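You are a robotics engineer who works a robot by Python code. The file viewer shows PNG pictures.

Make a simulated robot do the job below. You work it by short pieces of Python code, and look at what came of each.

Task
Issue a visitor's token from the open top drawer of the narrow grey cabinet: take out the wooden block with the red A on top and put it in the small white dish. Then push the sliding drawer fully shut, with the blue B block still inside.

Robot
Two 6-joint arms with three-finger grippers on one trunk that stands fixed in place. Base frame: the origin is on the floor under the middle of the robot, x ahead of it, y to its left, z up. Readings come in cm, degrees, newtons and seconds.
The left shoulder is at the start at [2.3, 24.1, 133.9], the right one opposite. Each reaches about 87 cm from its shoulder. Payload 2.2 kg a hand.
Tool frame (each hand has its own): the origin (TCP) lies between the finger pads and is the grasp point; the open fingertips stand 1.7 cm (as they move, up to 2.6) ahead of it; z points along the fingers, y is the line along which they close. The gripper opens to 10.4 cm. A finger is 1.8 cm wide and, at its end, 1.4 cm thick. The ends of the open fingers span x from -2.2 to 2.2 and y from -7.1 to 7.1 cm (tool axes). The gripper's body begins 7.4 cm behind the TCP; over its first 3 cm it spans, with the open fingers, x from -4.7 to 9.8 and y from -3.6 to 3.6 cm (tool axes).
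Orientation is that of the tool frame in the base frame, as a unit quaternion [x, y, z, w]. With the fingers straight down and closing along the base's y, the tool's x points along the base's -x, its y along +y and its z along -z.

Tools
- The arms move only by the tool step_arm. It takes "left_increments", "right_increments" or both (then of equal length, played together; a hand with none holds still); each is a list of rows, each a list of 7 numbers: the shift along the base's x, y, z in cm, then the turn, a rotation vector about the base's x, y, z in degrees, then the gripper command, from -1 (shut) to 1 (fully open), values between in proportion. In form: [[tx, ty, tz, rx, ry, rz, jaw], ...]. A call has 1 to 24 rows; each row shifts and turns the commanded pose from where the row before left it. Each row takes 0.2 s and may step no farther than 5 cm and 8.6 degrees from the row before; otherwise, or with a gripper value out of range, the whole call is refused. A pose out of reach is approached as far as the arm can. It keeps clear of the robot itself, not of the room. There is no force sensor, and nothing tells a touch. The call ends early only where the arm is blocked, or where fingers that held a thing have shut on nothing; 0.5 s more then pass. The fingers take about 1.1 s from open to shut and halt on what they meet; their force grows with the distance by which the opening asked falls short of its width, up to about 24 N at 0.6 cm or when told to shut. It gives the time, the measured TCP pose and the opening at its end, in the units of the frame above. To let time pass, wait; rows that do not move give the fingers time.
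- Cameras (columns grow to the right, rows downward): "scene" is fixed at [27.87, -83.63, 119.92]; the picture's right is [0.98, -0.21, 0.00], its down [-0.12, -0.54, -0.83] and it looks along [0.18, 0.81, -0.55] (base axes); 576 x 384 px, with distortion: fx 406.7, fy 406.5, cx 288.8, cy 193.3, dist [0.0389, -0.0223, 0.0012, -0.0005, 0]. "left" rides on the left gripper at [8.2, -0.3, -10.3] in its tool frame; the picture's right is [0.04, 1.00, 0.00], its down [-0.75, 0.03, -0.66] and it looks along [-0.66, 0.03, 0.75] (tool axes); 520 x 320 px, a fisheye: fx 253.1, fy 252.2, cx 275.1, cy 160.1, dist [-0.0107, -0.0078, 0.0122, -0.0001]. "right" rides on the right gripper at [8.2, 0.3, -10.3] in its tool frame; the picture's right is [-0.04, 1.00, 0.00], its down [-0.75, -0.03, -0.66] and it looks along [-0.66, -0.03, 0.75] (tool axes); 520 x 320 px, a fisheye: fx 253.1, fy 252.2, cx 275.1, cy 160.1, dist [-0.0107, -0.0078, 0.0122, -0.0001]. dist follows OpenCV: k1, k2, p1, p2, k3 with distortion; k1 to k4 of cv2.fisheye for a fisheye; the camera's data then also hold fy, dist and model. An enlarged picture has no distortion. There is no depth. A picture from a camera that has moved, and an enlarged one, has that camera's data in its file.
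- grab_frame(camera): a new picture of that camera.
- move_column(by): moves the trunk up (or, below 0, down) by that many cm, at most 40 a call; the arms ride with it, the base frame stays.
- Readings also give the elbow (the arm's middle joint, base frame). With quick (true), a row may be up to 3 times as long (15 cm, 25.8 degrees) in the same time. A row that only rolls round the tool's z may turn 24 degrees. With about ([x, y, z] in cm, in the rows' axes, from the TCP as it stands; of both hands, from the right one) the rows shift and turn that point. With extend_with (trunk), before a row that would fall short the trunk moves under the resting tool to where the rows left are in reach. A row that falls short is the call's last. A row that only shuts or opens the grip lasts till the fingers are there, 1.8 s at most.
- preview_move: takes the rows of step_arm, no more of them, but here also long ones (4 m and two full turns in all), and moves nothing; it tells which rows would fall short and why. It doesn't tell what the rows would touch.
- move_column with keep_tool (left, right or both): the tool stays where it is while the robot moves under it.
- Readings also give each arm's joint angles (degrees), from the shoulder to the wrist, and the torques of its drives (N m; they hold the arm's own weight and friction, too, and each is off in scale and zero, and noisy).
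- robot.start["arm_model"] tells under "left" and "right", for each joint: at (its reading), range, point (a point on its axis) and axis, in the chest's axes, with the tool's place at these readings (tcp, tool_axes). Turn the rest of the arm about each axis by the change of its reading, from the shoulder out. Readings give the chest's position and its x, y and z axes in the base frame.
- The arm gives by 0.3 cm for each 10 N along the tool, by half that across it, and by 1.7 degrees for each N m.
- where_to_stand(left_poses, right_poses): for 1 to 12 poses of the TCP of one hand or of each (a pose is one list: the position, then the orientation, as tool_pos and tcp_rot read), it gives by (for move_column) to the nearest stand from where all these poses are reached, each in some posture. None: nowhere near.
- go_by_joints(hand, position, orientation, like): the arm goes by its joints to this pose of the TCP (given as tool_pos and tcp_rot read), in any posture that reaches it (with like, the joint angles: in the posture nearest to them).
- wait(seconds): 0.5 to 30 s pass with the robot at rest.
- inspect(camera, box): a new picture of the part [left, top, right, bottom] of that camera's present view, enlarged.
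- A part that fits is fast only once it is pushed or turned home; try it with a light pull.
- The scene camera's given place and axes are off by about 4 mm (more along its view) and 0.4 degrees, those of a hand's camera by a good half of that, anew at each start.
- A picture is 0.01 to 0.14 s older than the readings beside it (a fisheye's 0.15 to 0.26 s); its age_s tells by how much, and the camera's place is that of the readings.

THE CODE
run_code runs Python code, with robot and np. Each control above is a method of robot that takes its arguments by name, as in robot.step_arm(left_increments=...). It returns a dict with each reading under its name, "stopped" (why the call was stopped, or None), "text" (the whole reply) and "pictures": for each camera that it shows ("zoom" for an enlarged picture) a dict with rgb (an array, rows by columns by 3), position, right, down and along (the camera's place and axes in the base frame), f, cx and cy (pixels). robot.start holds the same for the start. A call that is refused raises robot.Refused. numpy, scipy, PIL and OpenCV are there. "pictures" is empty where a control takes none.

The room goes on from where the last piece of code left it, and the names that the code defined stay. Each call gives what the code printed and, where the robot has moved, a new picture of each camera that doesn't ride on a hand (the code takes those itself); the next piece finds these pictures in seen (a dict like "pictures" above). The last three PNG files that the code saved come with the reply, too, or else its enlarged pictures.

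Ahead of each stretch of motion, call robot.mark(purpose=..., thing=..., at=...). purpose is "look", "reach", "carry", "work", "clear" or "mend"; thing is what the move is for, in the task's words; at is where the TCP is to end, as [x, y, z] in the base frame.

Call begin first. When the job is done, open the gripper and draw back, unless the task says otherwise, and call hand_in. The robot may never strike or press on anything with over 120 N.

Request:
begin()

```text
The code runs in /workdir/runs/start0.
time: 0.0
left_tool_pos: [50.23, 24.29, 93.06]
left_tcp_rot: [0.0, 1.0, -0.001, -0.001]
left_width: 10.4
left_joint angles: [26.4, 0.0, 0.0, 88.3, 0.0, -113.9, 0.0]
left_joint torques: [17.19, -2.27, 1.22, 8.92, -0.11, 0.09, 0.18]
left_elbow: [20.08, 23.98, 104.22]
right_tool_pos: [29.21, -34.8, 86.08]
right_tcp_rot: [0.0, 1.0, 0.001, 0.0]
right_width: 10.38
right_joint angles: [-13.1, 28.7, 0.0, 118.0, 28.3, -100.9, 13.3]
right_joint torques: [5.64, 7.33, -0.05, 6.96, 0.05, 0.04, 0.17]
right_elbow: [-1.9, -40.66, 103.95]
trunk travel left (down, up): [-53.1, 21.1]
chest position: [0.33, 0.04, 133.95]
chest axes: [[0.9999, 0.0, -0.0134], [0.0, 1.0, 0.0001], [0.0134, -0.0001, 0.9999]]
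at 0 s; pictures: scene
```

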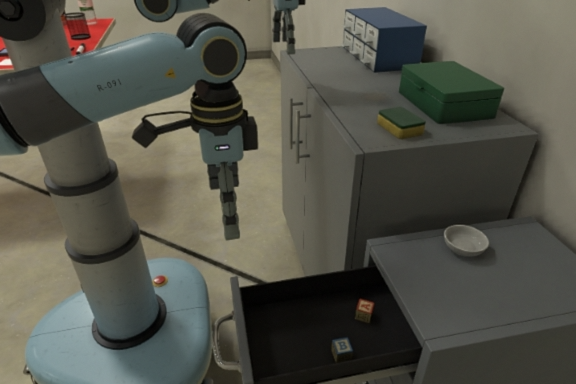

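```python
import numpy as np, cv2
from PIL import Image
print(robot.start.keys())
print(robot.start['arm_model'])
s=robot.start['pictures']['scene']
print({k:v for k,v in s.items() if k!='rgb'})
Image.fromarray(s['rgb']).resize((1728,1152),Image.LANCZOS).save('scene0.png')
r=robot.grab_frame(camera='right'); print(r['text']); pr0=r['pictures']['right']
print({k:v for k,v in pr0.items() if k!='rgb'})
Image.fromarray(pr0['rgb']).resize((1560,960),Image.LANCZOS).save('r0.png')
r=robot.grab_frame(camera='left'); pl0=r['pictures']['left']
Image.fromarray(pl0['rgb']).resize((1560,960),Image.LANCZOS).save('l0.png')
```

```text
dict_keys(['stopped', 'text', 'time', 'left_tool_pos', 'left_tcp_rot', 'left_width', 'left_joint angles', 'left_joint torques', 'left_elbow', 'right_tool_pos', 'right_tcp_rot', 'right_width', 'right_joint angles', 'right_joint torques', 'right_elbow', 'trunk travel left (down, up)', 'chest position', 'chest axes', 'pictures', 'arm_model'])
{'left': {'at': [26.36, -0.03, 0.0, 88.32, -0.04, -113.93, -0.03], 'range': [[-66.0, 170.0], [-23.0, 147.0], [0.0, 0.0], [2.0, 144.0], [-164.0, 164.0], [-115.0, 115.0], [-172.0, 172.0]], 'point': [[1.96, 17.03, 0.02], [1.96, 24.13, 0.02], [6.54, 24.12, -9.2], [19.94, 24.11, -29.37], [30.42, 24.11, -27.9], [49.99, 24.11, -18.9], [50.06, 24.11, -24.39]], 'axis': [[0.0, -1.0, 0.0001], [0.8959, 0.0, 0.4443], [0.0, 0.0, 0.0], [-0.0002, -1.0, 0.0005], [-0.9085, 0.0, -0.4179], [0.0001, -1.0, -0.0002], [-0.0134, -0.0002, 0.9999]], 'slides': [False, False, False, False, False, False, False], 'tcp': [50.27, 24.11, -40.11], 'tool_axes': [[-0.9999, 0.0005, -0.0134], [0.0005, 1.0, 0.0002], [0.0134, 0.0002, -0.9999]]}, 'right': {'at': [-13.14, 28.71, 0.0, 118.04, 28.34, -100.88, 13.25], 'range': [[-66.0, 170.0], [-23.0, 147.0], [0.0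, 0.0], [2.0, 144.0], [-164.0, 164.0], [-115.0, 115.0], [-172.0, 172.0]], 'point': [[1.96, -17.01, 0.03], [1.96, -24.11, 0.03], [-0.09, -29.06, -8.77], [-1.91, -40.6, -29.98], [8.61, -39.6, -30.56], [29.14, -34.73, -26.23], [29.22, -34.74, -31.73]], 'axis': [[0.0, -1.0, 0.0001], [-0.9739, 0.0, 0.2271], [0.0, 0.0, 0.0], [0.1091, -0.877, 0.4679], [0.9532, 0.2258, 0.2011], [0.2299, -0.9732, 0.0033], [0.013, -0.0003, -0.9999]], 'slides': [False, False, False, False, False, False, False], 'tcp': [29.42, -34.74, -47.44], 'tool_axes': [[-0.9999, -0.0007, -0.013], [-0.0006, 1.0, -0.0003], [0.013, -0.0003, -0.9999]]}}
{'position': array([ 27.87, -83.63, 119.92]), 'right': array([ 0.9772, -0.2123,  0.    ]), 'down': array([-0.1178, -0.5422, -0.832 ]), 'along': array([ 0.1767,  0.813 , -0.5548]), 'f': 406.7, 'cx': 288.8, 'cy': 193.3, 'fy': 406.5, 'dist': array([ 0.0389, -0.0223,  0.0012, -0.0005,  0.    ]), 'model': 'radial', 'age_s': 0.02}
taken
{'position': array([ 20.99, -34.49,  96.27]), 'right': array([3.830e-02, 9.992e-01, 1.000e-04]), 'down': array([ 0.7545, -0.029 ,  0.6557]), 'along': array([ 0.6553, -0.025 , -0.7551]), 'f': 253.1, 'cx': 275.1, 'cy': 160.1, 'fy': 252.2, 'dist': array([-0.0107, -0.0078,  0.0122, -0.0001]), 'model': 'fisheye', 'age_s': 0.204}
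at 0 s; pictures: scene0.png, r0.png, l0.png
```

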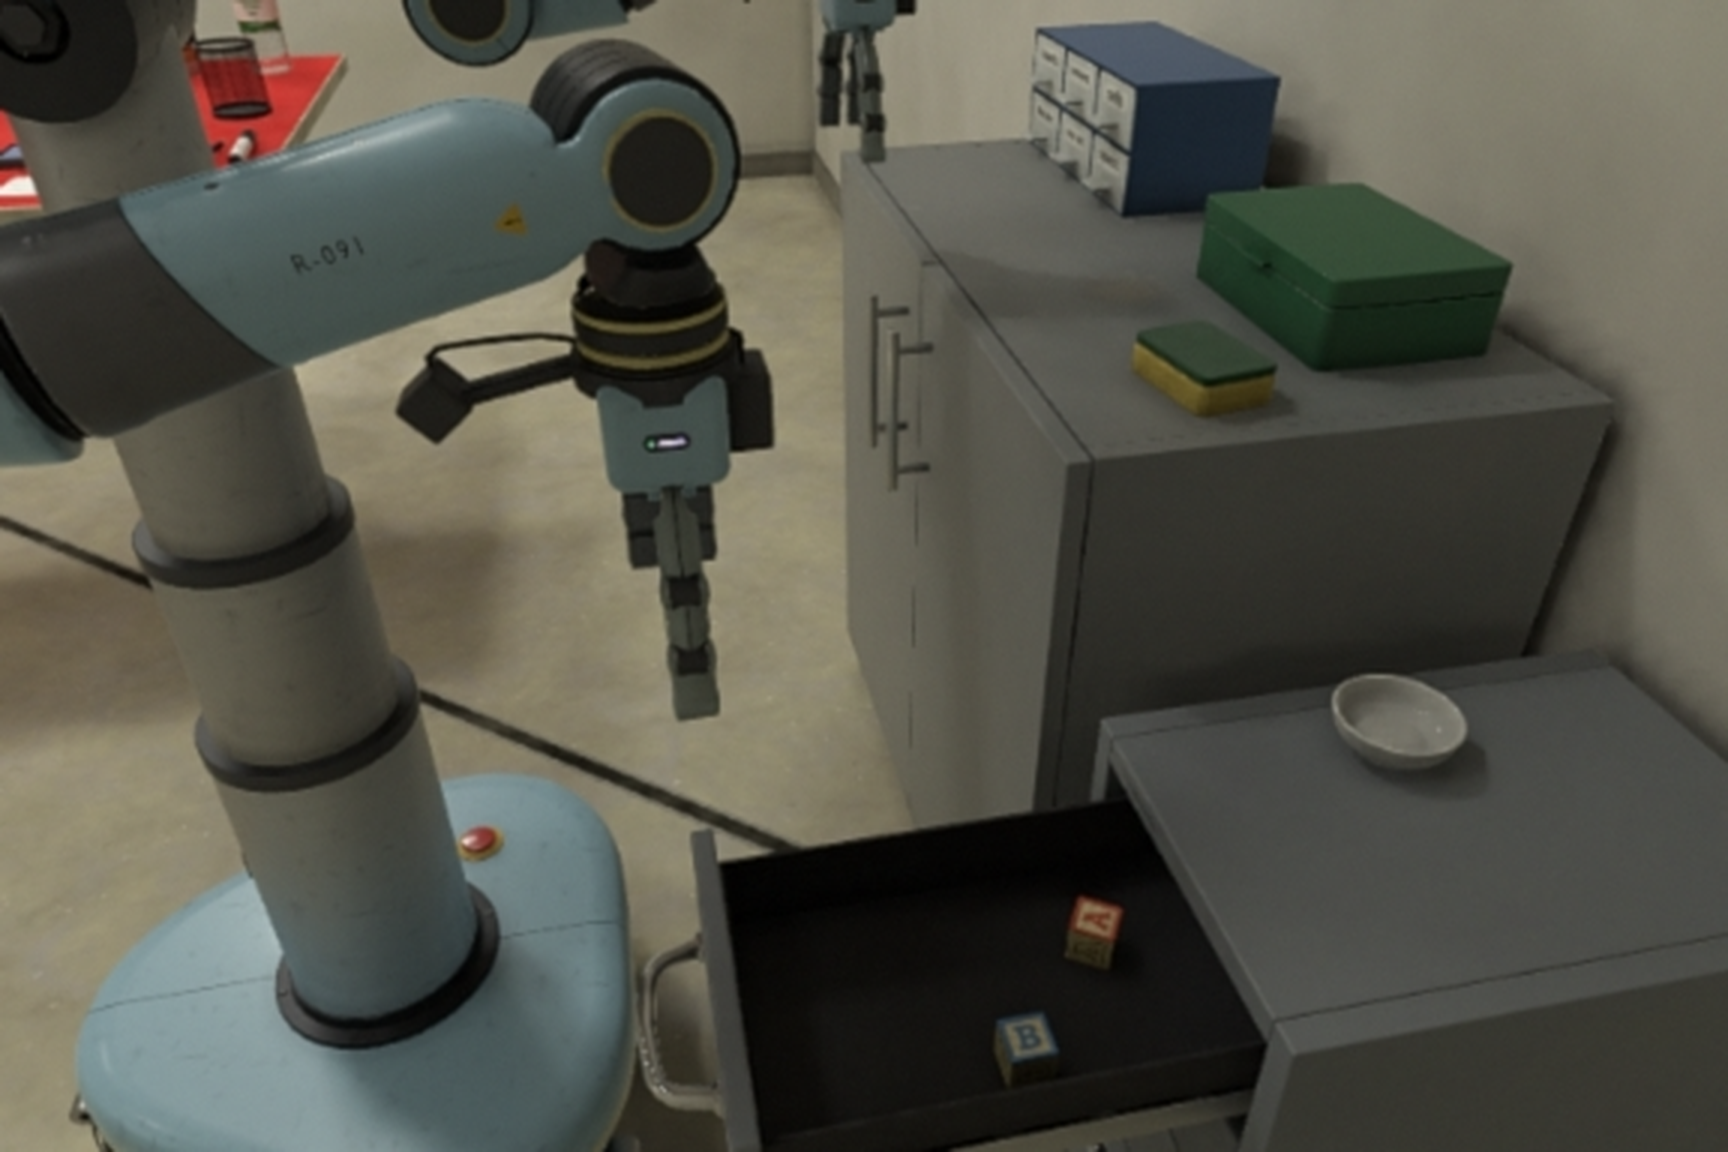

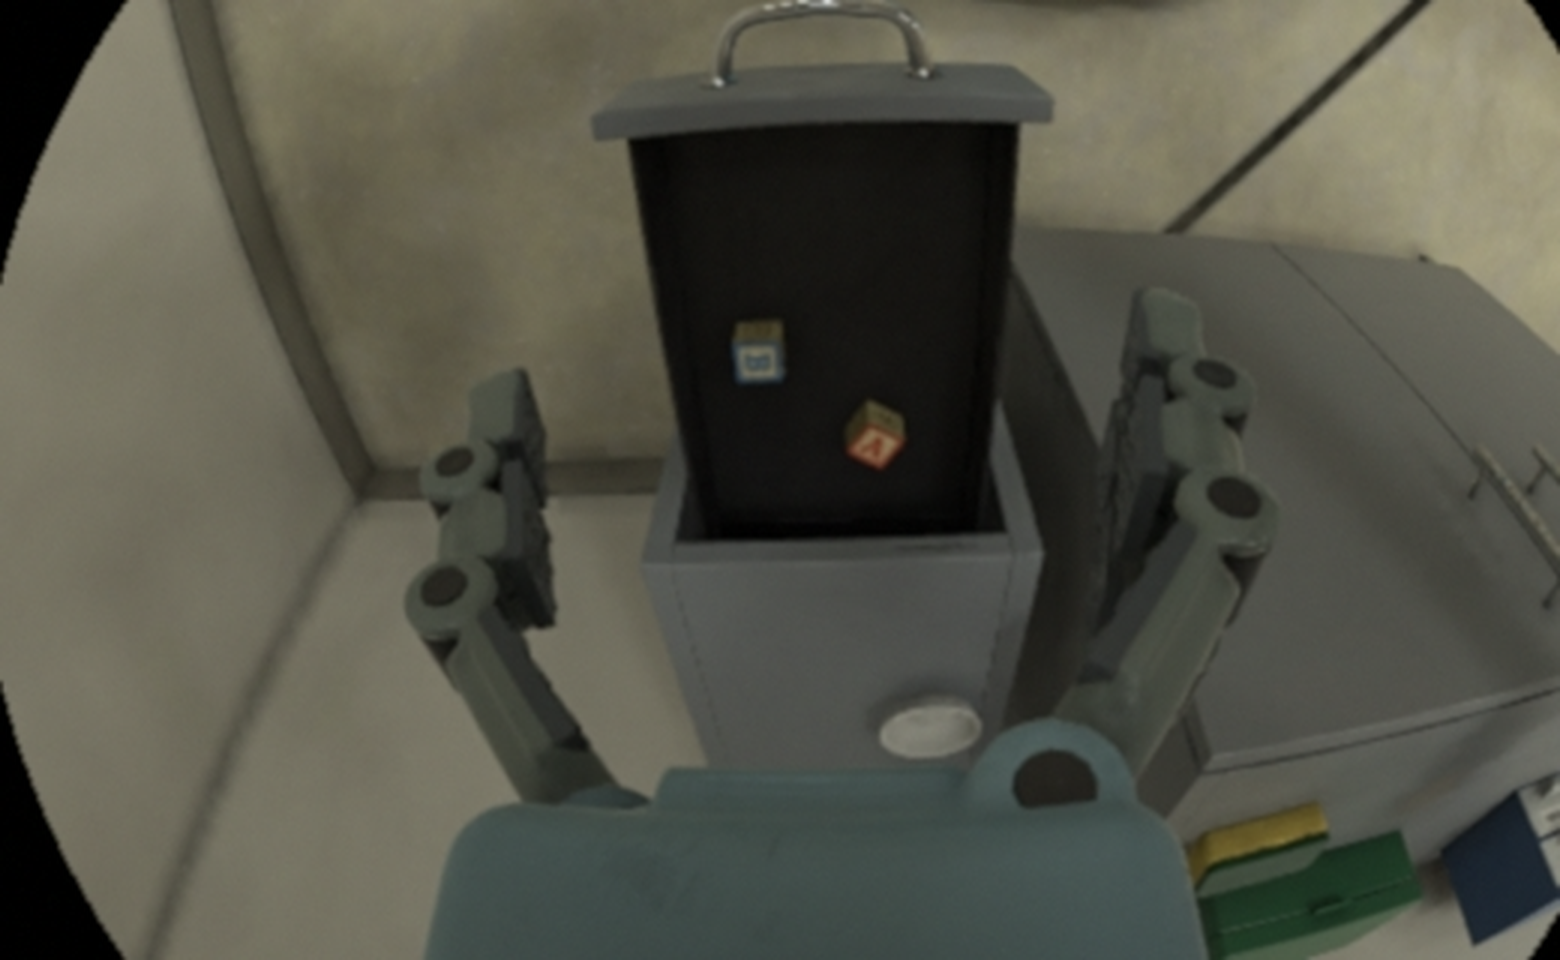

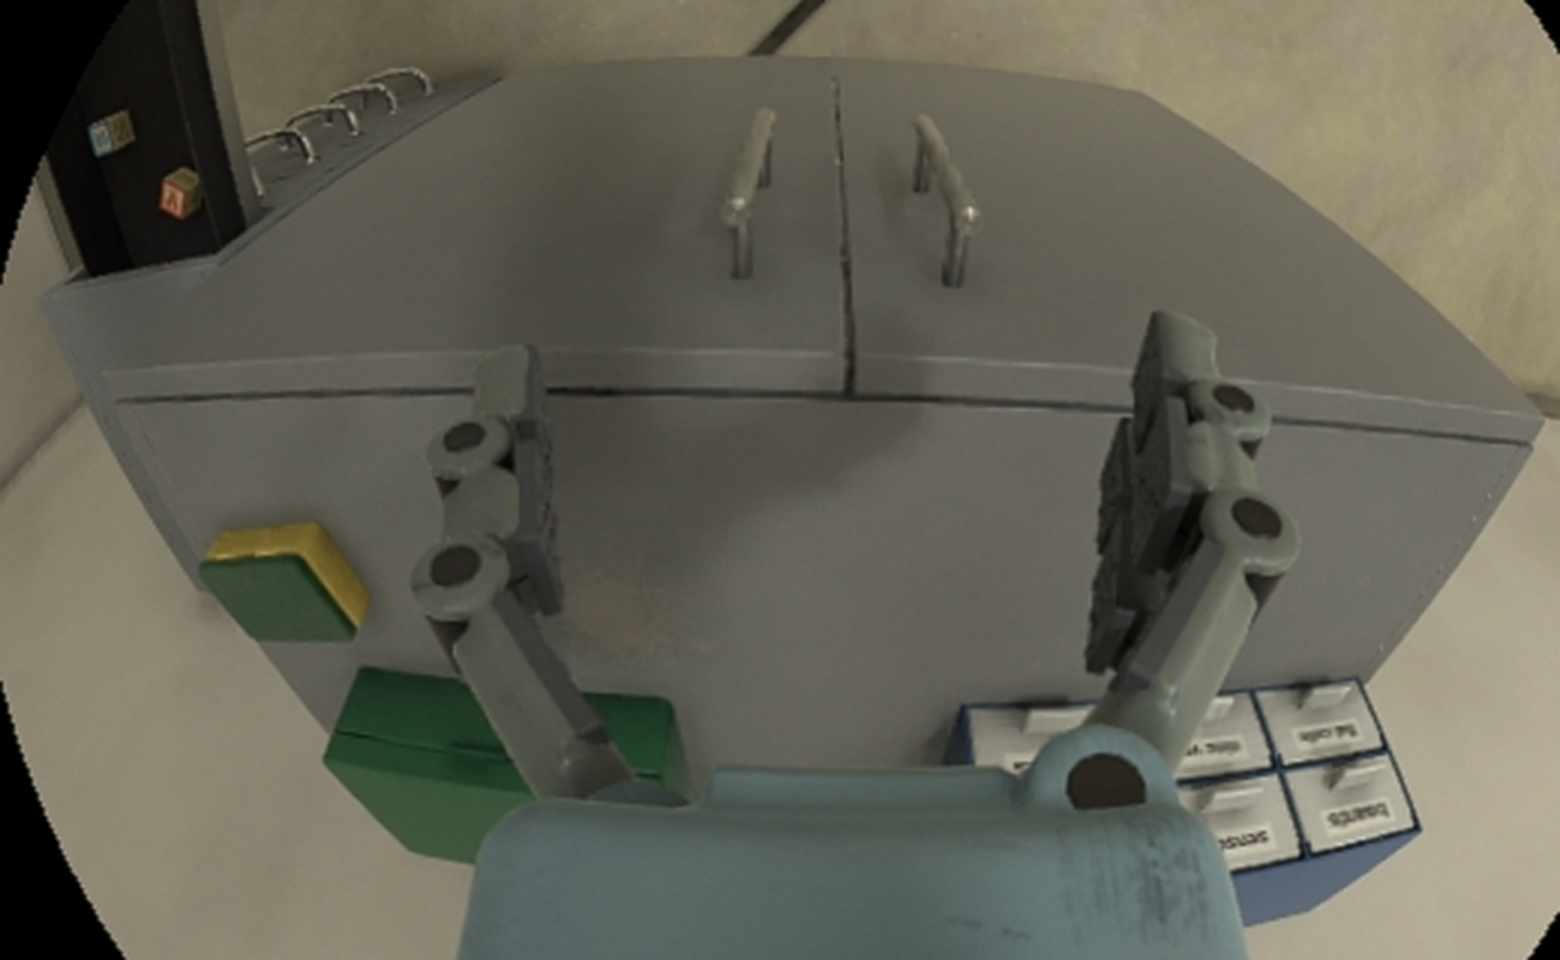

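```python
def zoom(cam, box, name=None, gain=1.0):
    r=robot.inspect(camera=cam, box=box); p=r['pictures']['zoom']
    if name:
        a=p['rgb'].astype(float)/255
        Image.fromarray((np.clip(a**(1/gain),0,1)*255).astype(np.uint8)).save(name)
    return p
def info(p): print({k:(v if k!='rgb' else v.shape) for k,v in p.items()})
zsA=zoom('scene',[320,280,400,370],'zsA.png',1.3); info(zsA)
zrA=zoom('right',[230,90,320,170],'zrA.png',1.3); info(zrA)
zlA=zoom('left',[15,25,85,85],'zlA.png',1.3); info(zlA)
```

```text
{'position': array([ 27.87, -83.63, 119.92]), 'right': array([ 0.9772, -0.2123,  0.    ]), 'down': array([-0.1178, -0.5422, -0.832 ]), 'along': array([ 0.1767,  0.813 , -0.5548]), 'f': 1752.7, 'cx': -17.5, 'cy': -372.0, 'age_s': 0.02, 'rgb': (384, 576, 3)}
{'position': array([ 20.99, -34.49,  96.27]), 'right': array([3.830e-02, 9.992e-01, 1.000e-04]), 'down': array([ 0.7545, -0.029 ,  0.6557]), 'along': array([ 0.6553, -0.025 , -0.7551]), 'f': 1406.9, 'cx': 260.2, 'cy': 434.9, 'age_s': 0.204, 'rgb': (520, 520, 3)}
{'position': array([ 41.96,  23.77, 103.39]), 'right': array([-0.0387,  0.9992,  0.001 ]), 'down': array([0.7536, 0.0286, 0.6567]), 'along': array([ 0.6562,  0.0262, -0.7542]), 'f': 296.4, 'cx': 635.5, 'cy': 635.5, 'age_s': 0.232, 'rgb': (520, 520, 3)}
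at 0 s; pictures: zsA.png, zrA.png, zlA.png
```

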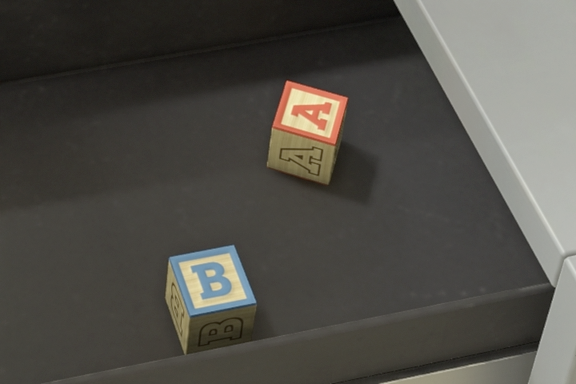

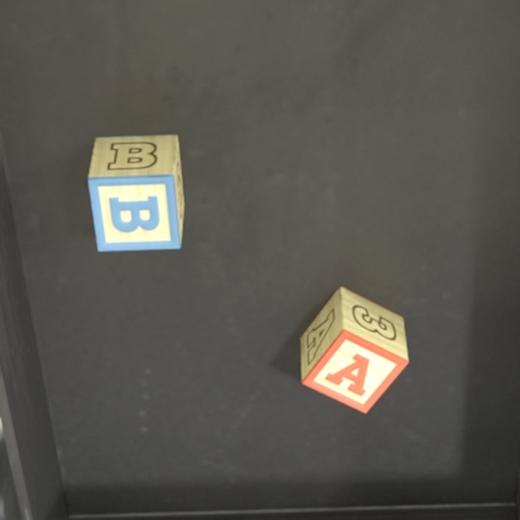

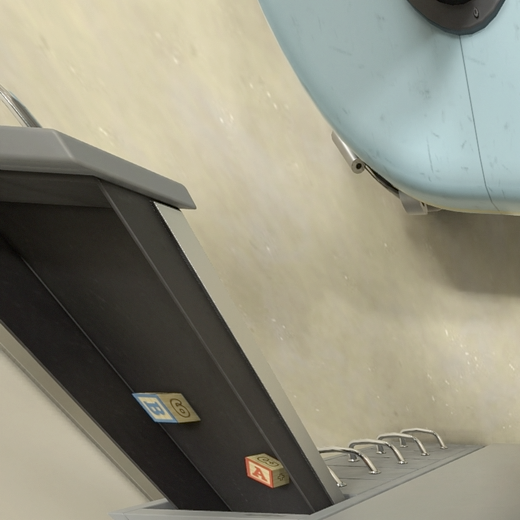

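```python
def ray(p,u,v):
    if p.get('model')=='fisheye':
        K=np.array([[p['f'],0,p['cx']],[0,p['fy'],p['cy']],[0,0,1]])
        x,y=cv2.fisheye.undistortPoints(np.array([[[u,v]]],float),K,np.array(p['dist'],float))[0,0]
    elif p.get('model')=='radial':
        K=np.array([[p['f'],0,p['cx']],[0,p['fy'],p['cy']],[0,0,1]])
        x,y=cv2.undistortPoints(np.array([[[u,v]]],float),K,np.array(p['dist'],float))[0,0]
    else:
        x,y=(u-p['cx'])/p['f'],(v-p['cy'])/p['f']
    d=x*np.array(p['right'])+y*np.array(p['down'])+np.array(p['along'])
    return np.array(p['position'],float),d/np.linalg.norm(d)
def tri(*obs):
    A=np.zeros((3,3));b=np.zeros(3);R=[]
    for p,u,v in obs:
        o,d=ray(p,u,v);M=np.eye(3)-np.outer(d,d);A+=M;b+=M@o;R.append((o,M))
    X=np.linalg.solve(A,b)
    return X.round(2),[round(float(np.linalg.norm(M@(X-o))),2) for o,M in R]
def onz(p,u,v,z):
    o,d=ray(p,u,v);return (o+d*(z-o[2])/d[2]).round(2)
def proj(p,X):
    d=np.array(X,float)-p['position'];c=np.array([d@p['right'],d@p['down'],d@p['along']])
    if p.get('model')=='fisheye':
        K=np.array([[p['f'],0,p['cx']],[0,p['fy'],p['cy']],[0,0,1]])
        return cv2.fisheye.projectPoints(c.reshape(1,1,3),np.zeros(3),np.zeros(3),K,np.array(p['dist'],float))[0].ravel()
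    if p.get('model')=='radial':
        K=np.array([[p['f'],0,p['cx']],[0,p['fy'],p['cy']],[0,0,1]])
        return cv2.projectPoints(c.reshape(1,1,3),np.zeros(3),np.zeros(3),K,np.array(p['dist'],float))[0].ravel()
    return np.array([p['cx']+p['f']*c[0]/c[2],p['cy']+p['f']*c[1]/c[2]])
# A top corners
for a,b in [((287,81),(409,361)),((348,97),(366,414)),((336,143),(302,382)),((272,126),(344,330))]:
    print('A',tri((zsA,*a),(zrA,*b)))
for a,b in [((169,257),(175,176)),((234,245),(181,249)),((257,302),(98,251)),((190,316),(88,178))]:
    print('B',tri((zsA,*a),(zrA,*b)))
print('Abot',tri((zsA,267,166),(zrA,341,286)))
zsD=zoom('scene',[360,200,576,344],'zsD.png',1.0); info(zsD)
zrD=zoom('right',[205,135,355,285],'zrD.png',1.0); info(zrD)
zsF=zoom('scene',[190,264,370,384],'zsF.png',1.2); info(zsF)
```

```text
A (array([ 54.31, -29.95,  54.48]), [0.44, 0.44])
A (array([ 56.8 , -31.55,  54.54]), [0.43, 0.43])
A (array([ 55.18, -34.01,  54.51]), [0.46, 0.46])
A (array([ 52.64, -32.43,  54.58]), [0.4, 0.4])
B (array([ 45.82, -38.22,  54.58]), [0.32, 0.32])
B (array([ 48.79, -38.23,  54.55]), [0.33, 0.33])
B (array([ 48.79, -41.17,  54.55]), [0.35, 0.35])
B (array([ 45.81, -41.18,  54.55]), [0.33, 0.33])
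Abot (array([ 52.66, -32.42,  51.73]), [0.41, 0.41])
{'position': array([ 27.87, -83.63, 119.92]), 'right': array([ 0.9772, -0.2123,  0.    ]), 'down': array([-0.1178, -0.5422, -0.832 ]), 'along': array([ 0.1767,  0.813 , -0.5548]), 'f': 1089.4, 'cx': -186.8, 'cy': -17.3, 'age_s': 0.02, 'rgb': (384, 576, 3)}
{'position': array([ 20.99, -34.49,  96.27]), 'right': array([3.830e-02, 9.992e-01, 1.000e-04]), 'down': array([ 0.7545, -0.029 ,  0.6557]), 'along': array([ 0.6553, -0.025 , -0.7551]), 'f': 773.6, 'cx': 241.5, 'cy': 81.6, 'age_s': 0.204, 'rgb': (520, 520, 3)}
{'position': array([ 27.87, -83.63, 119.92]), 'right': array([ 0.9772, -0.2123,  0.    ]), 'down': array([-0.1178, -0.5422, -0.832 ]), 'along': array([ 0.1767,  0.813 , -0.5548]), 'f': 1305.7, 'cx': 315.8, 'cy': -224.7, 'age_s': 0.02, 'rgb': (384, 576, 3)}
at 0 s; pictures: zsD.png, zrD.png, zsF.png
```

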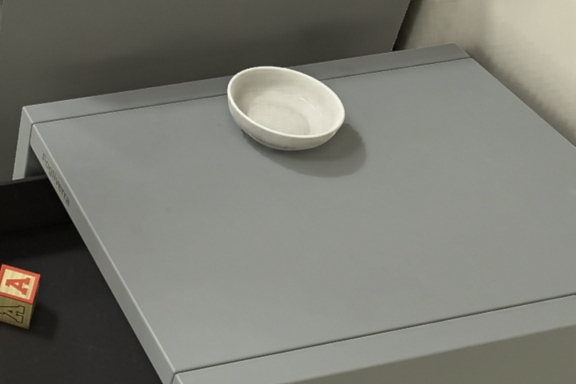

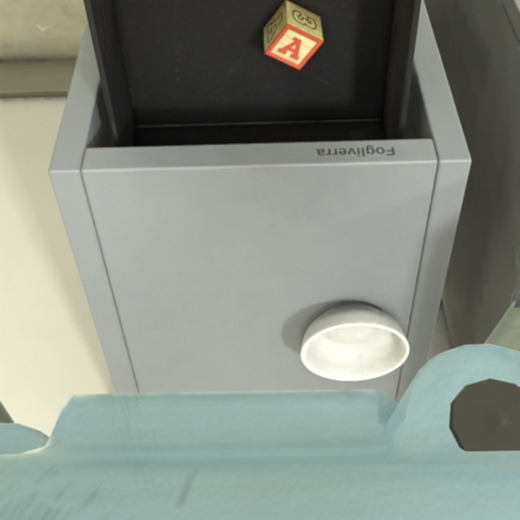

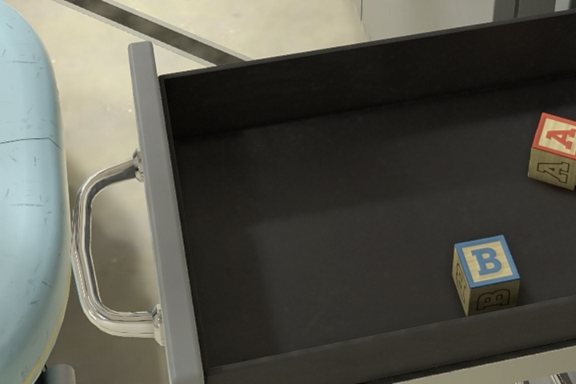

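```python
print('cab top corner left outer',tri((zsD,23,106),(zrD,471,160)))
print('cab top left inner',tri((zsD,33,124),(zrD,438,161)))
print('cab top right inner',tri((zsD,175,373),(zrD,81,169)))
zrF=zoom('right',[190,0,360,110],'zrF.png',1.2); info(zrF)
zsDish=zoom('scene',[430,215,502,265],'zsDish.png'); info(zsDish)
zrDish=zoom('right',[285,220,335,260],'zrDish.png'); info(zrDish)
```

```text
cab top corner left outer (array([ 58.81, -20.71,  61.88]), [0.53, 0.53])
cab top left inner (array([ 58.84, -22.86,  61.82]), [0.49, 0.49])
cab top right inner (array([ 58.87, -46.43,  61.57]), [0.4, 0.4])
{'position': array([ 20.99, -34.49,  96.27]), 'right': array([3.830e-02, 9.992e-01, 1.000e-04]), 'down': array([ 0.7545, -0.029 ,  0.6557]), 'along': array([ 0.6553, -0.025 , -0.7551]), 'f': 630.4, 'cx': 260.1, 'cy': 569.1, 'age_s': 0.204, 'rgb': (520, 520, 3)}
{'position': array([ 27.87, -83.63, 119.92]), 'right': array([ 0.9772, -0.2123,  0.    ]), 'down': array([-0.1178, -0.5422, -0.832 ]), 'along': array([ 0.1767,  0.813 , -0.5548]), 'f': 3128.4, 'cx': -1065.6, 'cy': -164.7, 'age_s': 0.02, 'rgb': (384, 576, 3)}
{'position': array([ 20.99, -34.49,  96.27]), 'right': array([3.830e-02, 9.992e-01, 1.000e-04]), 'down': array([ 0.7545, -0.029 ,  0.6557]), 'along': array([ 0.6553, -0.025 , -0.7551]), 'f': 1939.8, 'cx': -26.7, 'cy': -390.7, 'age_s': 0.204, 'rgb': (520, 520, 3)}
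at 0 s; pictures: zrF.png, zsDish.png, zrDish.png
```

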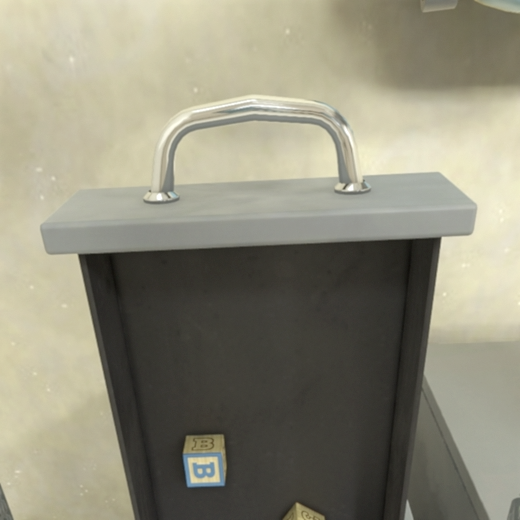

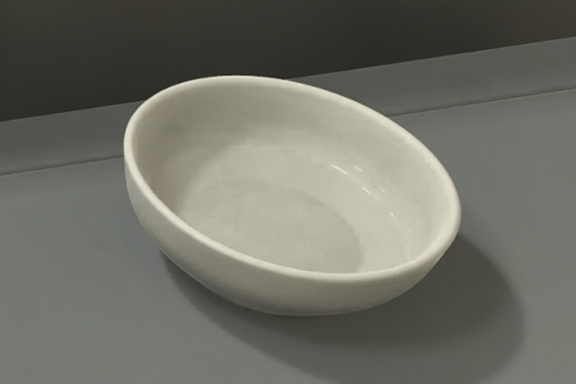

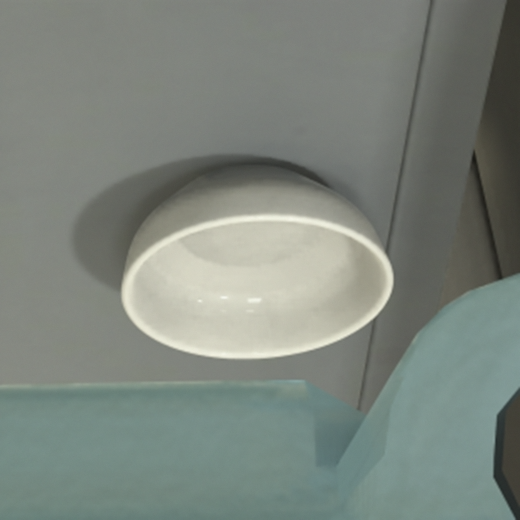

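```python
from scipy.optimize import least_squares
rs=[(124,145),(150,97),(230,75),(330,92),(420,141),(461,210),(425,262),(340,282),(250,265),(170,222)]
rr=[(121,292),(160,240),(270,214),(360,237),(394,280),(350,334),(245,359),(160,339)]
def res(q):
    out=[]
    for p,pts in((zsDish,rs),(zrDish,rr)):
        for u,v in pts:
            o,d=ray(p,u,v);X=o+d*(q[2]-o[2])/d[2]
            out.append(np.hypot(X[0]-q[0],X[1]-q[1])-q[3])
    return out
f=least_squares(res,[78,-27,65,5]);print(f.x,np.round(f.fun,2))
for p,pts in((zsDish,rs),(zrDish,rr)):
  for z in (64.5,65,65.5):
    P=np.array([onz(p,u,v,z) for u,v in pts])
    g=least_squares(lambda q:np.hypot(P[:,0]-q[0],P[:,1]-q[1])-q[2],[78,-27,5]);print(z,g.x.round(2),np.abs(g.fun).max().round(2))
print('front top left outer',tri((zsF,128,43),(zrF,477,205)))
print('front top left inner',tri((zsF,152,41),(zrF,473,234)))
print('handle base L',tri((zsF,139,166),(zrF,352,187)))
print('handle base R',tri((zsF,160,324),(zrF,161,197)))
print('handle mid',tri((zsF,79,250),(zrF,252,107)))
print('side wall top left outer',tri((zsF,159,76),(zrF,441,238)))
for uv in[(40,225),(46,254),(477,205),(473,234)]: print(onz(zrF,*uv,59.6))
from scipy.spatial.transform import Rotation as Rot
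```

```text
[ 77.95086653 -27.05436883  64.35051065   4.36367794] [-0.17  0.27  0.65  0.74  0.63  0.24 -0.31 -0.54 -0.64 -0.54  0.64  0.94
  0.67 -0.09 -0.65 -1.1  -0.64 -0.08]
64.5 [ 78.32 -26.71   4.37] 0.09
65 [ 77.86 -27.23   4.34] 0.09
65.5 [ 77.41 -27.74   4.3 ] 0.09
64.5 [ 76.98 -27.79   4.23] 0.1
65 [ 76.1  -27.9    4.17] 0.1
65.5 [ 75.22 -28.     4.1 ] 0.09
front top left outer (array([ 28.59, -23.83,  60.55]), [0.28, 0.28])
front top left inner (array([ 30.05, -23.66,  60.19]), [0.33, 0.33])
handle base L (array([ 28.36, -29.59,  55.89]), [0.24, 0.24])
handle base R (array([ 28.43, -40.32,  55.67]), [0.19, 0.19])
handle mid (array([ 24.47, -35.  ,  56.16]), [0.18, 0.18])
side wall top left outer (array([ 30.41, -24.92,  58.44]), [0.13, 0.13])
[ 28.57 -46.29  59.6 ]
[ 29.97 -46.34  59.6 ]
[ 28.52 -23.64  59.6 ]
[ 29.87 -23.6   59.6 ]
at 0 s; pictures: none, as the robot has not moved
```

```python
R0=Rot.from_quat([0,1,0,0])
def ori(yaw,tilt): # tilt>0: fingers point forward (hand leans back toward camera side)
    return Rot.from_euler('z',yaw,degrees=True)*Rot.from_euler('y',-tilt,degrees=True)*R0
def pose(p,R): return [float(x) for x in list(p)+list(R.as_quat())]
print(ori(-33,20).as_matrix().round(2))
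for t in (0,10,15,20,25,30,35,40,45):
    r=robot.where_to_stand(right_poses=[pose([77.3,-27.5,65.5],ori(0,t))]); print('dish',t,r['text'])
for t in (10,20,30):
    r=robot.where_to_stand(right_poses=[pose([54.5,-32,54.7],ori(-33,t))]); print('A',t,r['text'])
for t in (0,20,40,60):
    r=robot.where_to_stand(right_poses=[pose([19,-35,57],ori(0,t)),pose([54,-35,57],ori(0,t))]); print('push',t,r['text'])
zsG=zoom('scene',[120,80,300,250],'zsG.png',1.3); info(zsG)
zsL=zoom('scene',[250,0,330,60],'zsL.png',1.3); info(zsL)
```

```text
[[-0.79  0.54  0.29]
 [ 0.51  0.84 -0.19]
 [-0.34  0.   -0.94]]
dish 0 by: None
dish 10 by: -50.0
dish 15 by: -50.0
dish 20 by: -50.0
dish 25 by: -50.0
dish 30 by: -50.0
dish 35 by: -50.0
dish 40 by: -50.0
dish 45 by: -50.0
A 10 by: -30.0
A 20 by: -30.0
A 30 by: -30.0
push 0 by: -30.0
push 20 by: -30.0
push 40 by: -30.0
push 60 by: -30.0
{'position': array([ 27.87, -83.63, 119.92]), 'right': array([ 0.9772, -0.2123,  0.    ]), 'down': array([-0.1178, -0.5422, -0.832 ]), 'along': array([ 0.1767,  0.813 , -0.5548]), 'f': 919.8, 'cx': 464.9, 'cy': 255.7, 'age_s': 0.02, 'rgb': (384, 576, 3)}
{'position': array([ 27.87, -83.63, 119.92]), 'right': array([ 0.9772, -0.2123,  0.    ]), 'down': array([-0.1178, -0.5422, -0.832 ]), 'along': array([ 0.1767,  0.813 , -0.5548]), 'f': 2630.2, 'cx': 279.9, 'cy': 1243.7, 'age_s': 0.02, 'rgb': (384, 576, 3)}
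at 0 s; pictures: scene, zsG.png, zsL.png
```

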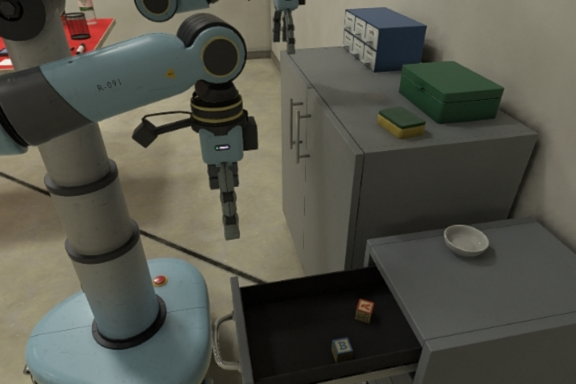

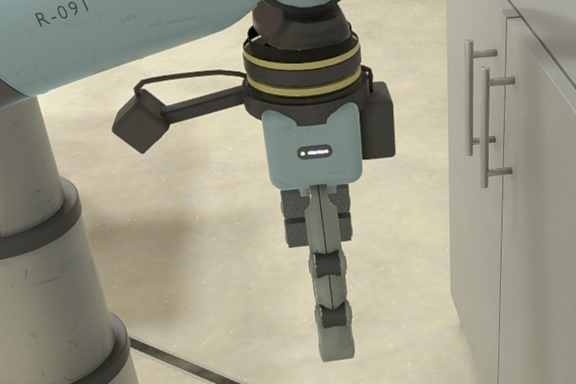

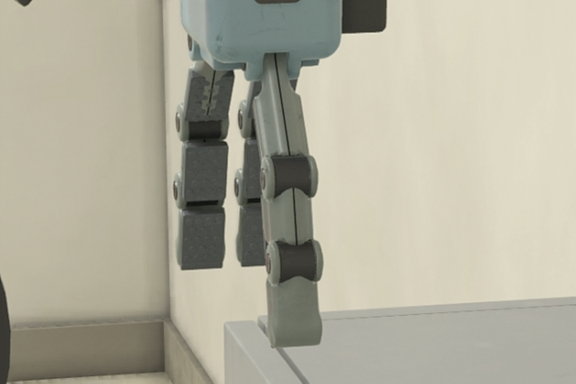

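```python
s0=robot.start['pictures']['scene']
print('tall top front-right corner (door)',tri((s0,1068/3-.33,462/3-.33),(pl0,104/3-.33,373/3-.33)))
print('tall door gap top',tri((s0,922/3-.33,263/3-.33),(pl0,849/3-.33,355/3-.33)))
print('tall far corner',tri((s0,843/3-.33,153/3-.33),(pl0,1542/3-.33,414/3-.33)))
print('handle1 top',tri((s0,893/3-.33,333/3-.33),(pl0,737/3-.33,210/3-.33)))
print('handle2 top',tri((s0,874/3-.33,298/3-.33),(pl0,968/3-.33,216/3-.33)))
print('A top',tri((zlA,258,471),(zrA,355,372)),tri((zlA,258,471),(zsA,311,112)))
for x in (55,60,63,66,69,72,75,77.3,80,85,90):
    print(x,[robot.where_to_stand(right_poses=[pose([x,-27.5,65.5],ori(0,t))])['text'] for t in (10,20,30,45,60)])
print(robot.preview_move(right_increments=[[48,7.3,-20.5,0,-25,0,1]])['text'])
print(robot.preview_move(right_increments=[[48,7.3,-20.5,0,-45,0,1]])['text'])
print(robot.preview_move(right_increments=[[25,3,-31,0,-20,-30,1]])['text'])
```

```text
tall top front-right corner (door) (array([ 56.83, -13.76,  79.86]), [0.42, 0.42])
tall door gap top (array([56.35, 25.12, 80.74]), [0.48, 0.48])
tall far corner (array([55.72, 60.93, 81.75]), [0.71, 0.71])
handle1 top (array([52.66, 20.77, 75.96]), [0.36, 0.36])
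handle2 top (array([52.64, 29.6 , 76.03]), [0.53, 0.53])
A top (array([ 54.7 , -32.12,  53.84]), [0.04, 0.04]) (array([ 54.86, -31.61,  54.39]), [0.32, 0.32])
55 ['by: -30.0', 'by: -20.0', 'by: -20.0', 'by: -20.0', 'by: -20.0']
60 ['by: -30.0', 'by: -30.0', 'by: -30.0', 'by: -20.0', 'by: -20.0']
63 ['by: -30.0', 'by: -30.0', 'by: -30.0', 'by: -30.0', 'by: -30.0']
66 ['by: -30.0', 'by: -40.0', 'by: -30.0', 'by: -30.0', 'by: -30.0']
69 ['by: -40.0', 'by: -40.0', 'by: -40.0', 'by: -30.0', 'by: -30.0']
72 ['by: -40.0', 'by: -40.0', 'by: -40.0', 'by: -40.0', 'by: -40.0']
75 ['by: -40.0', 'by: -50.0', 'by: -50.0', 'by: -40.0', 'by: -40.0']
77.3 ['by: -50.0', 'by: -50.0', 'by: -50.0', 'by: -50.0', 'by: -40.0']
80 ['by: None', 'by: -50.0', 'by: -50.0', 'by: -50.0', 'by: -50.0']
85 ['by: None', 'by: None', 'by: -50.0', 'by: -50.0', 'by: -50.0']
90 ['by: None', 'by: None', 'by: None', 'by: -50.0', 'by: -50.0']
right hand would fall short: row 1 (row 1: the arm is stretched; short by 18.7 cm and 9.0 degrees; the last pose is in reach with the trunk moved by -40.0 cm; with extend_with the robot looks for a place from which the rows are in reach)
right hand would fall short: row 1 (row 1: the arm is stretched; short by 16.0 cm and 13.0 degrees; the last pose is in reach with the trunk moved by -30.0 cm; with extend_with the robot looks for a place from which the rows are in reach)
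right hand would fall short: row 1 (row 1: the arm is stretched; short by 8.6 cm and 8.0 degrees; the last pose is in reach with the trunk moved by -20.0 cm; with extend_with the robot looks for a place from which the rows are in reach)
at 0 s; pictures: scene
```

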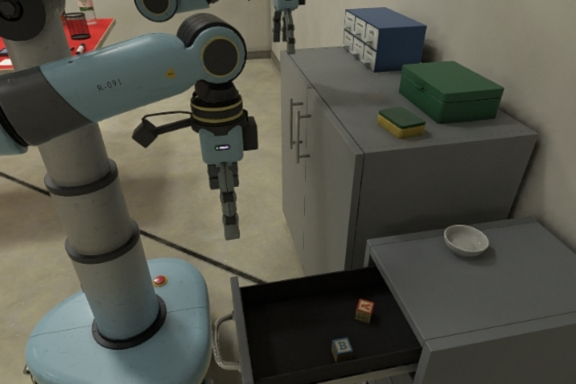

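```python
from scipy.spatial.transform import Slerp
from scipy.interpolate import PchipInterpolator
st=robot.start
def cur(h='right'): return np.array(st[h+'_tool_pos'],float),Rot.from_quat(st[h+'_tcp_rot'])
def jaw(w): return float(np.clip(w/10.4*2-1,-1,1))
def path(p0,R0_,wps,n,j0,j1=None,ease=True):
    """wps: list of (pos,Rot); smooth path with n rows"""
    P=np.array([p0]+[w[0] for w in wps],float);Rs=Rot.concatenate([R0_]+[w[1] for w in wps])
    d=np.linalg.norm(np.diff(P,axis=0),axis=1)+np.array([(Rs[i+1]*Rs[i].inv()).magnitude() for i in range(len(P)-1)])*5+1e-6
    s=np.r_[0,np.cumsum(d)]/d.sum()
    t=np.linspace(0,1,n+1)
    if ease: t=0.35*t+0.65*(3*t**2-2*t**3)
    t=np.clip(t,0,s[-1])
    Q=PchipInterpolator(s,P)(t);RR=Slerp(s,Rs)(t)
    J=np.linspace(j0,j0 if j1 is None else j1,n+1)[1:]
    return [[float(x) for x in np.r_[Q[i+1]-Q[i],(RR[i+1]*RR[i].inv()).as_rotvec(degrees=True),J[i]]] for i in range(n)]
def show(r):
    global st
    st=r;print(r['text'])
Rg=ori(-33.4,18)
pR,RR=cur('right');pL,RL=cur('left')
rowsR=path(pR,RR,[([50.3,-29.3,87.5],Rg)],8,1,jaw(5.2))
rowsL=path(pL,RL,[([38,24.3,87],RL)],8,1)
print(np.round(rowsR,2))
print(robot.preview_move(left_increments=rowsL,right_increments=rowsR)['text'])
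```

```text
[[ 1.51  0.39  0.1  -0.38 -1.25 -2.38  0.88]
 [ 2.48  0.65  0.17 -0.63 -2.05 -3.89  0.75]
 [ 3.12  0.81  0.21 -0.79 -2.58 -4.9   0.62]
 [ 3.44  0.9   0.23 -0.87 -2.85 -5.4   0.5 ]
 [ 3.44  0.9   0.23 -0.87 -2.85 -5.4   0.38]
 [ 3.12  0.81  0.21 -0.79 -2.58 -4.9   0.25]
 [ 2.48  0.65  0.17 -0.63 -2.05 -3.89  0.12]
 [ 1.51  0.39  0.1  -0.38 -1.25 -2.38  0.  ]]
every row is in reach
at 0 s; pictures: scene
```

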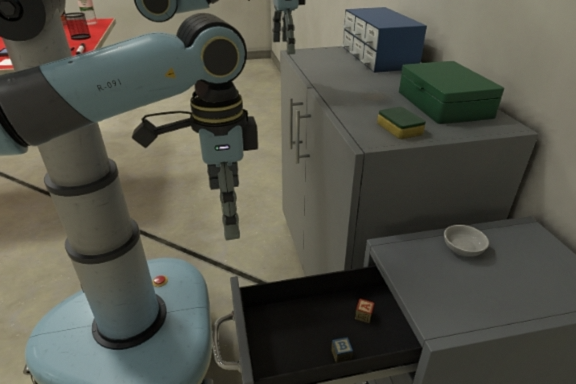

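```python
robot.mark(purpose='reach',thing='wooden block with the red A',at=[54.3,-31.7,55.6])
show(robot.step_arm(left_increments=rowsL,right_increments=rowsR))
def grab(cam,name=None,k=3):
    p=robot.grab_frame(camera=cam)['pictures'][cam]
    if name: Image.fromarray(p['rgb']).resize((p['rgb'].shape[1]*k,p['rgb'].shape[0]*k),Image.LANCZOS).save(name)
    return p
pr1=grab('right','r1.png'); pl1=grab('left','l1.png',2)
print(proj(pr1,[54.73,-31.98,54.53]),proj(pr1,[77.5,-27.5,64.4]))
```

```text
time: 2.1
left_tool_pos: [38.0, 24.07, 87.06]
left_tcp_rot: [0.0, 1.0, -0.001, 0.0]
left_width: 10.4
left_joint angles: [3.9, -0.2, 0.0, 107.9, -0.2, -111.0, -0.1]
left_joint torques: [11.24, -2.49, 1.34, 8.88, -0.17, 0.01, 0.19]
left_elbow: [7.32, 23.9, 99.78]
right_tool_pos: [50.35, -29.32, 87.34]
right_tcp_rot: [0.286, 0.946, -0.045, 0.147]
right_width: 5.16
right_joint angles: [15.1, 2.4, 0.0, 92.4, -7.4, -91.9, 32.1]
right_joint torques: [13.59, 1.88, -0.25, 8.44, -0.19, 0.6, 0.12]
right_elbow: [13.92, -25.33, 101.38]
left joints allow a turn about the tool's z of: [170.0, -170.0]
right joints allow a turn about the tool's z of: [140.0, -200.0]
trunk travel left (down, up): [-53.1, 21.1]
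chest position: [0.33, 0.02, 133.95]
chest axes: [[0.9999, 0.0, -0.0134], [0.0, 1.0, 0.0003], [0.0134, -0.0003, 0.9999]]
[274.66963875  -1.41481335] [368.51589828 108.46457723]
at 2 s; pictures: scene, r1.png, l1.png
```

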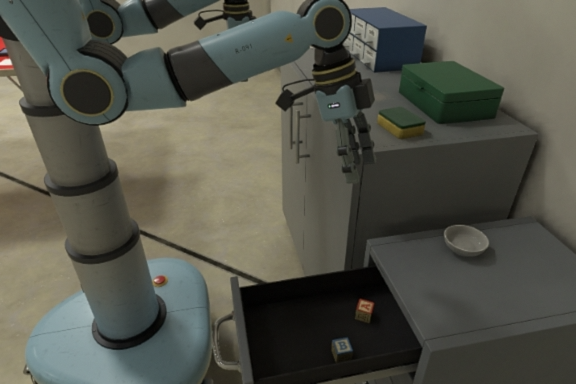

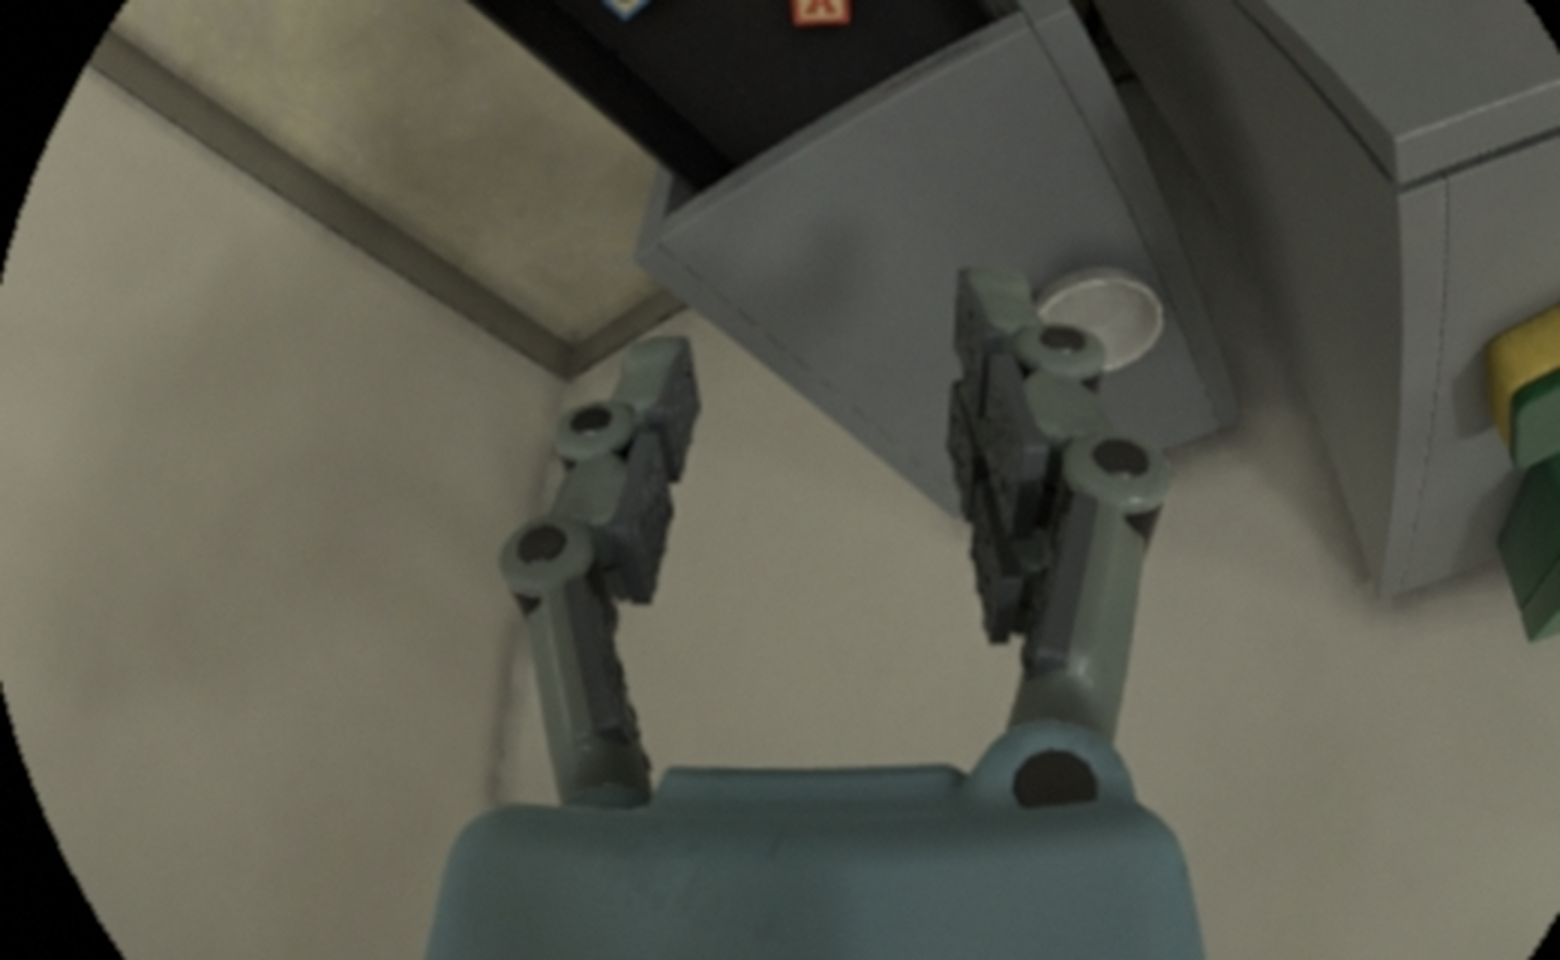

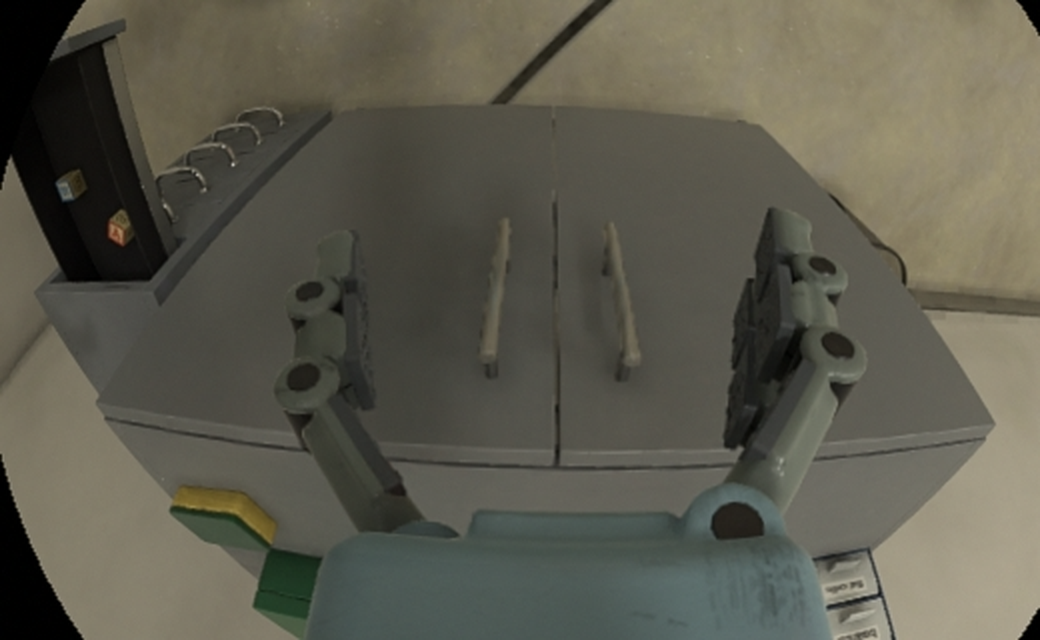

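```python
zr1D=zoom('right',[335,75,400,140],'zr1D.png'); info(zr1D)
zr1C=zoom('right',[205,0,365,100],'zr1C.png'); info(zr1C)
zs1G=zoom('scene',[270,70,400,190],'zs1G.png',1.3); info(zs1G)
```

```text
{'position': array([ 41.47, -22.92,  94.65]), 'right': array([0.5835, 0.812 , 0.0112]), 'down': array([ 0.4165, -0.3111,  0.8543]), 'along': array([ 0.6971, -0.4938, -0.5198]), 'f': 1606.2, 'cx': -388.6, 'cy': 635.8, 'age_s': 0.215, 'rgb': (520, 520, 3)}
{'position': array([ 41.47, -22.92,  94.65]), 'right': array([0.5835, 0.812 , 0.0112]), 'down': array([ 0.4165, -0.3111,  0.8543]), 'along': array([ 0.6971, -0.4938, -0.5198]), 'f': 672.5, 'cx': 224.8, 'cy': 605.2, 'age_s': 0.215, 'rgb': (520, 520, 3)}
{'position': array([ 27.87, -83.63, 119.92]), 'right': array([ 0.9772, -0.2123,  0.    ]), 'down': array([-0.1178, -0.5422, -0.832 ]), 'along': array([ 0.1767,  0.813 , -0.5548]), 'f': 1303.7, 'cx': 140.2, 'cy': 394.5, 'age_s': 0.031, 'rgb': (384, 576, 3)}
at 2 s; pictures: zr1D.png, zr1C.png, zs1G.png
```

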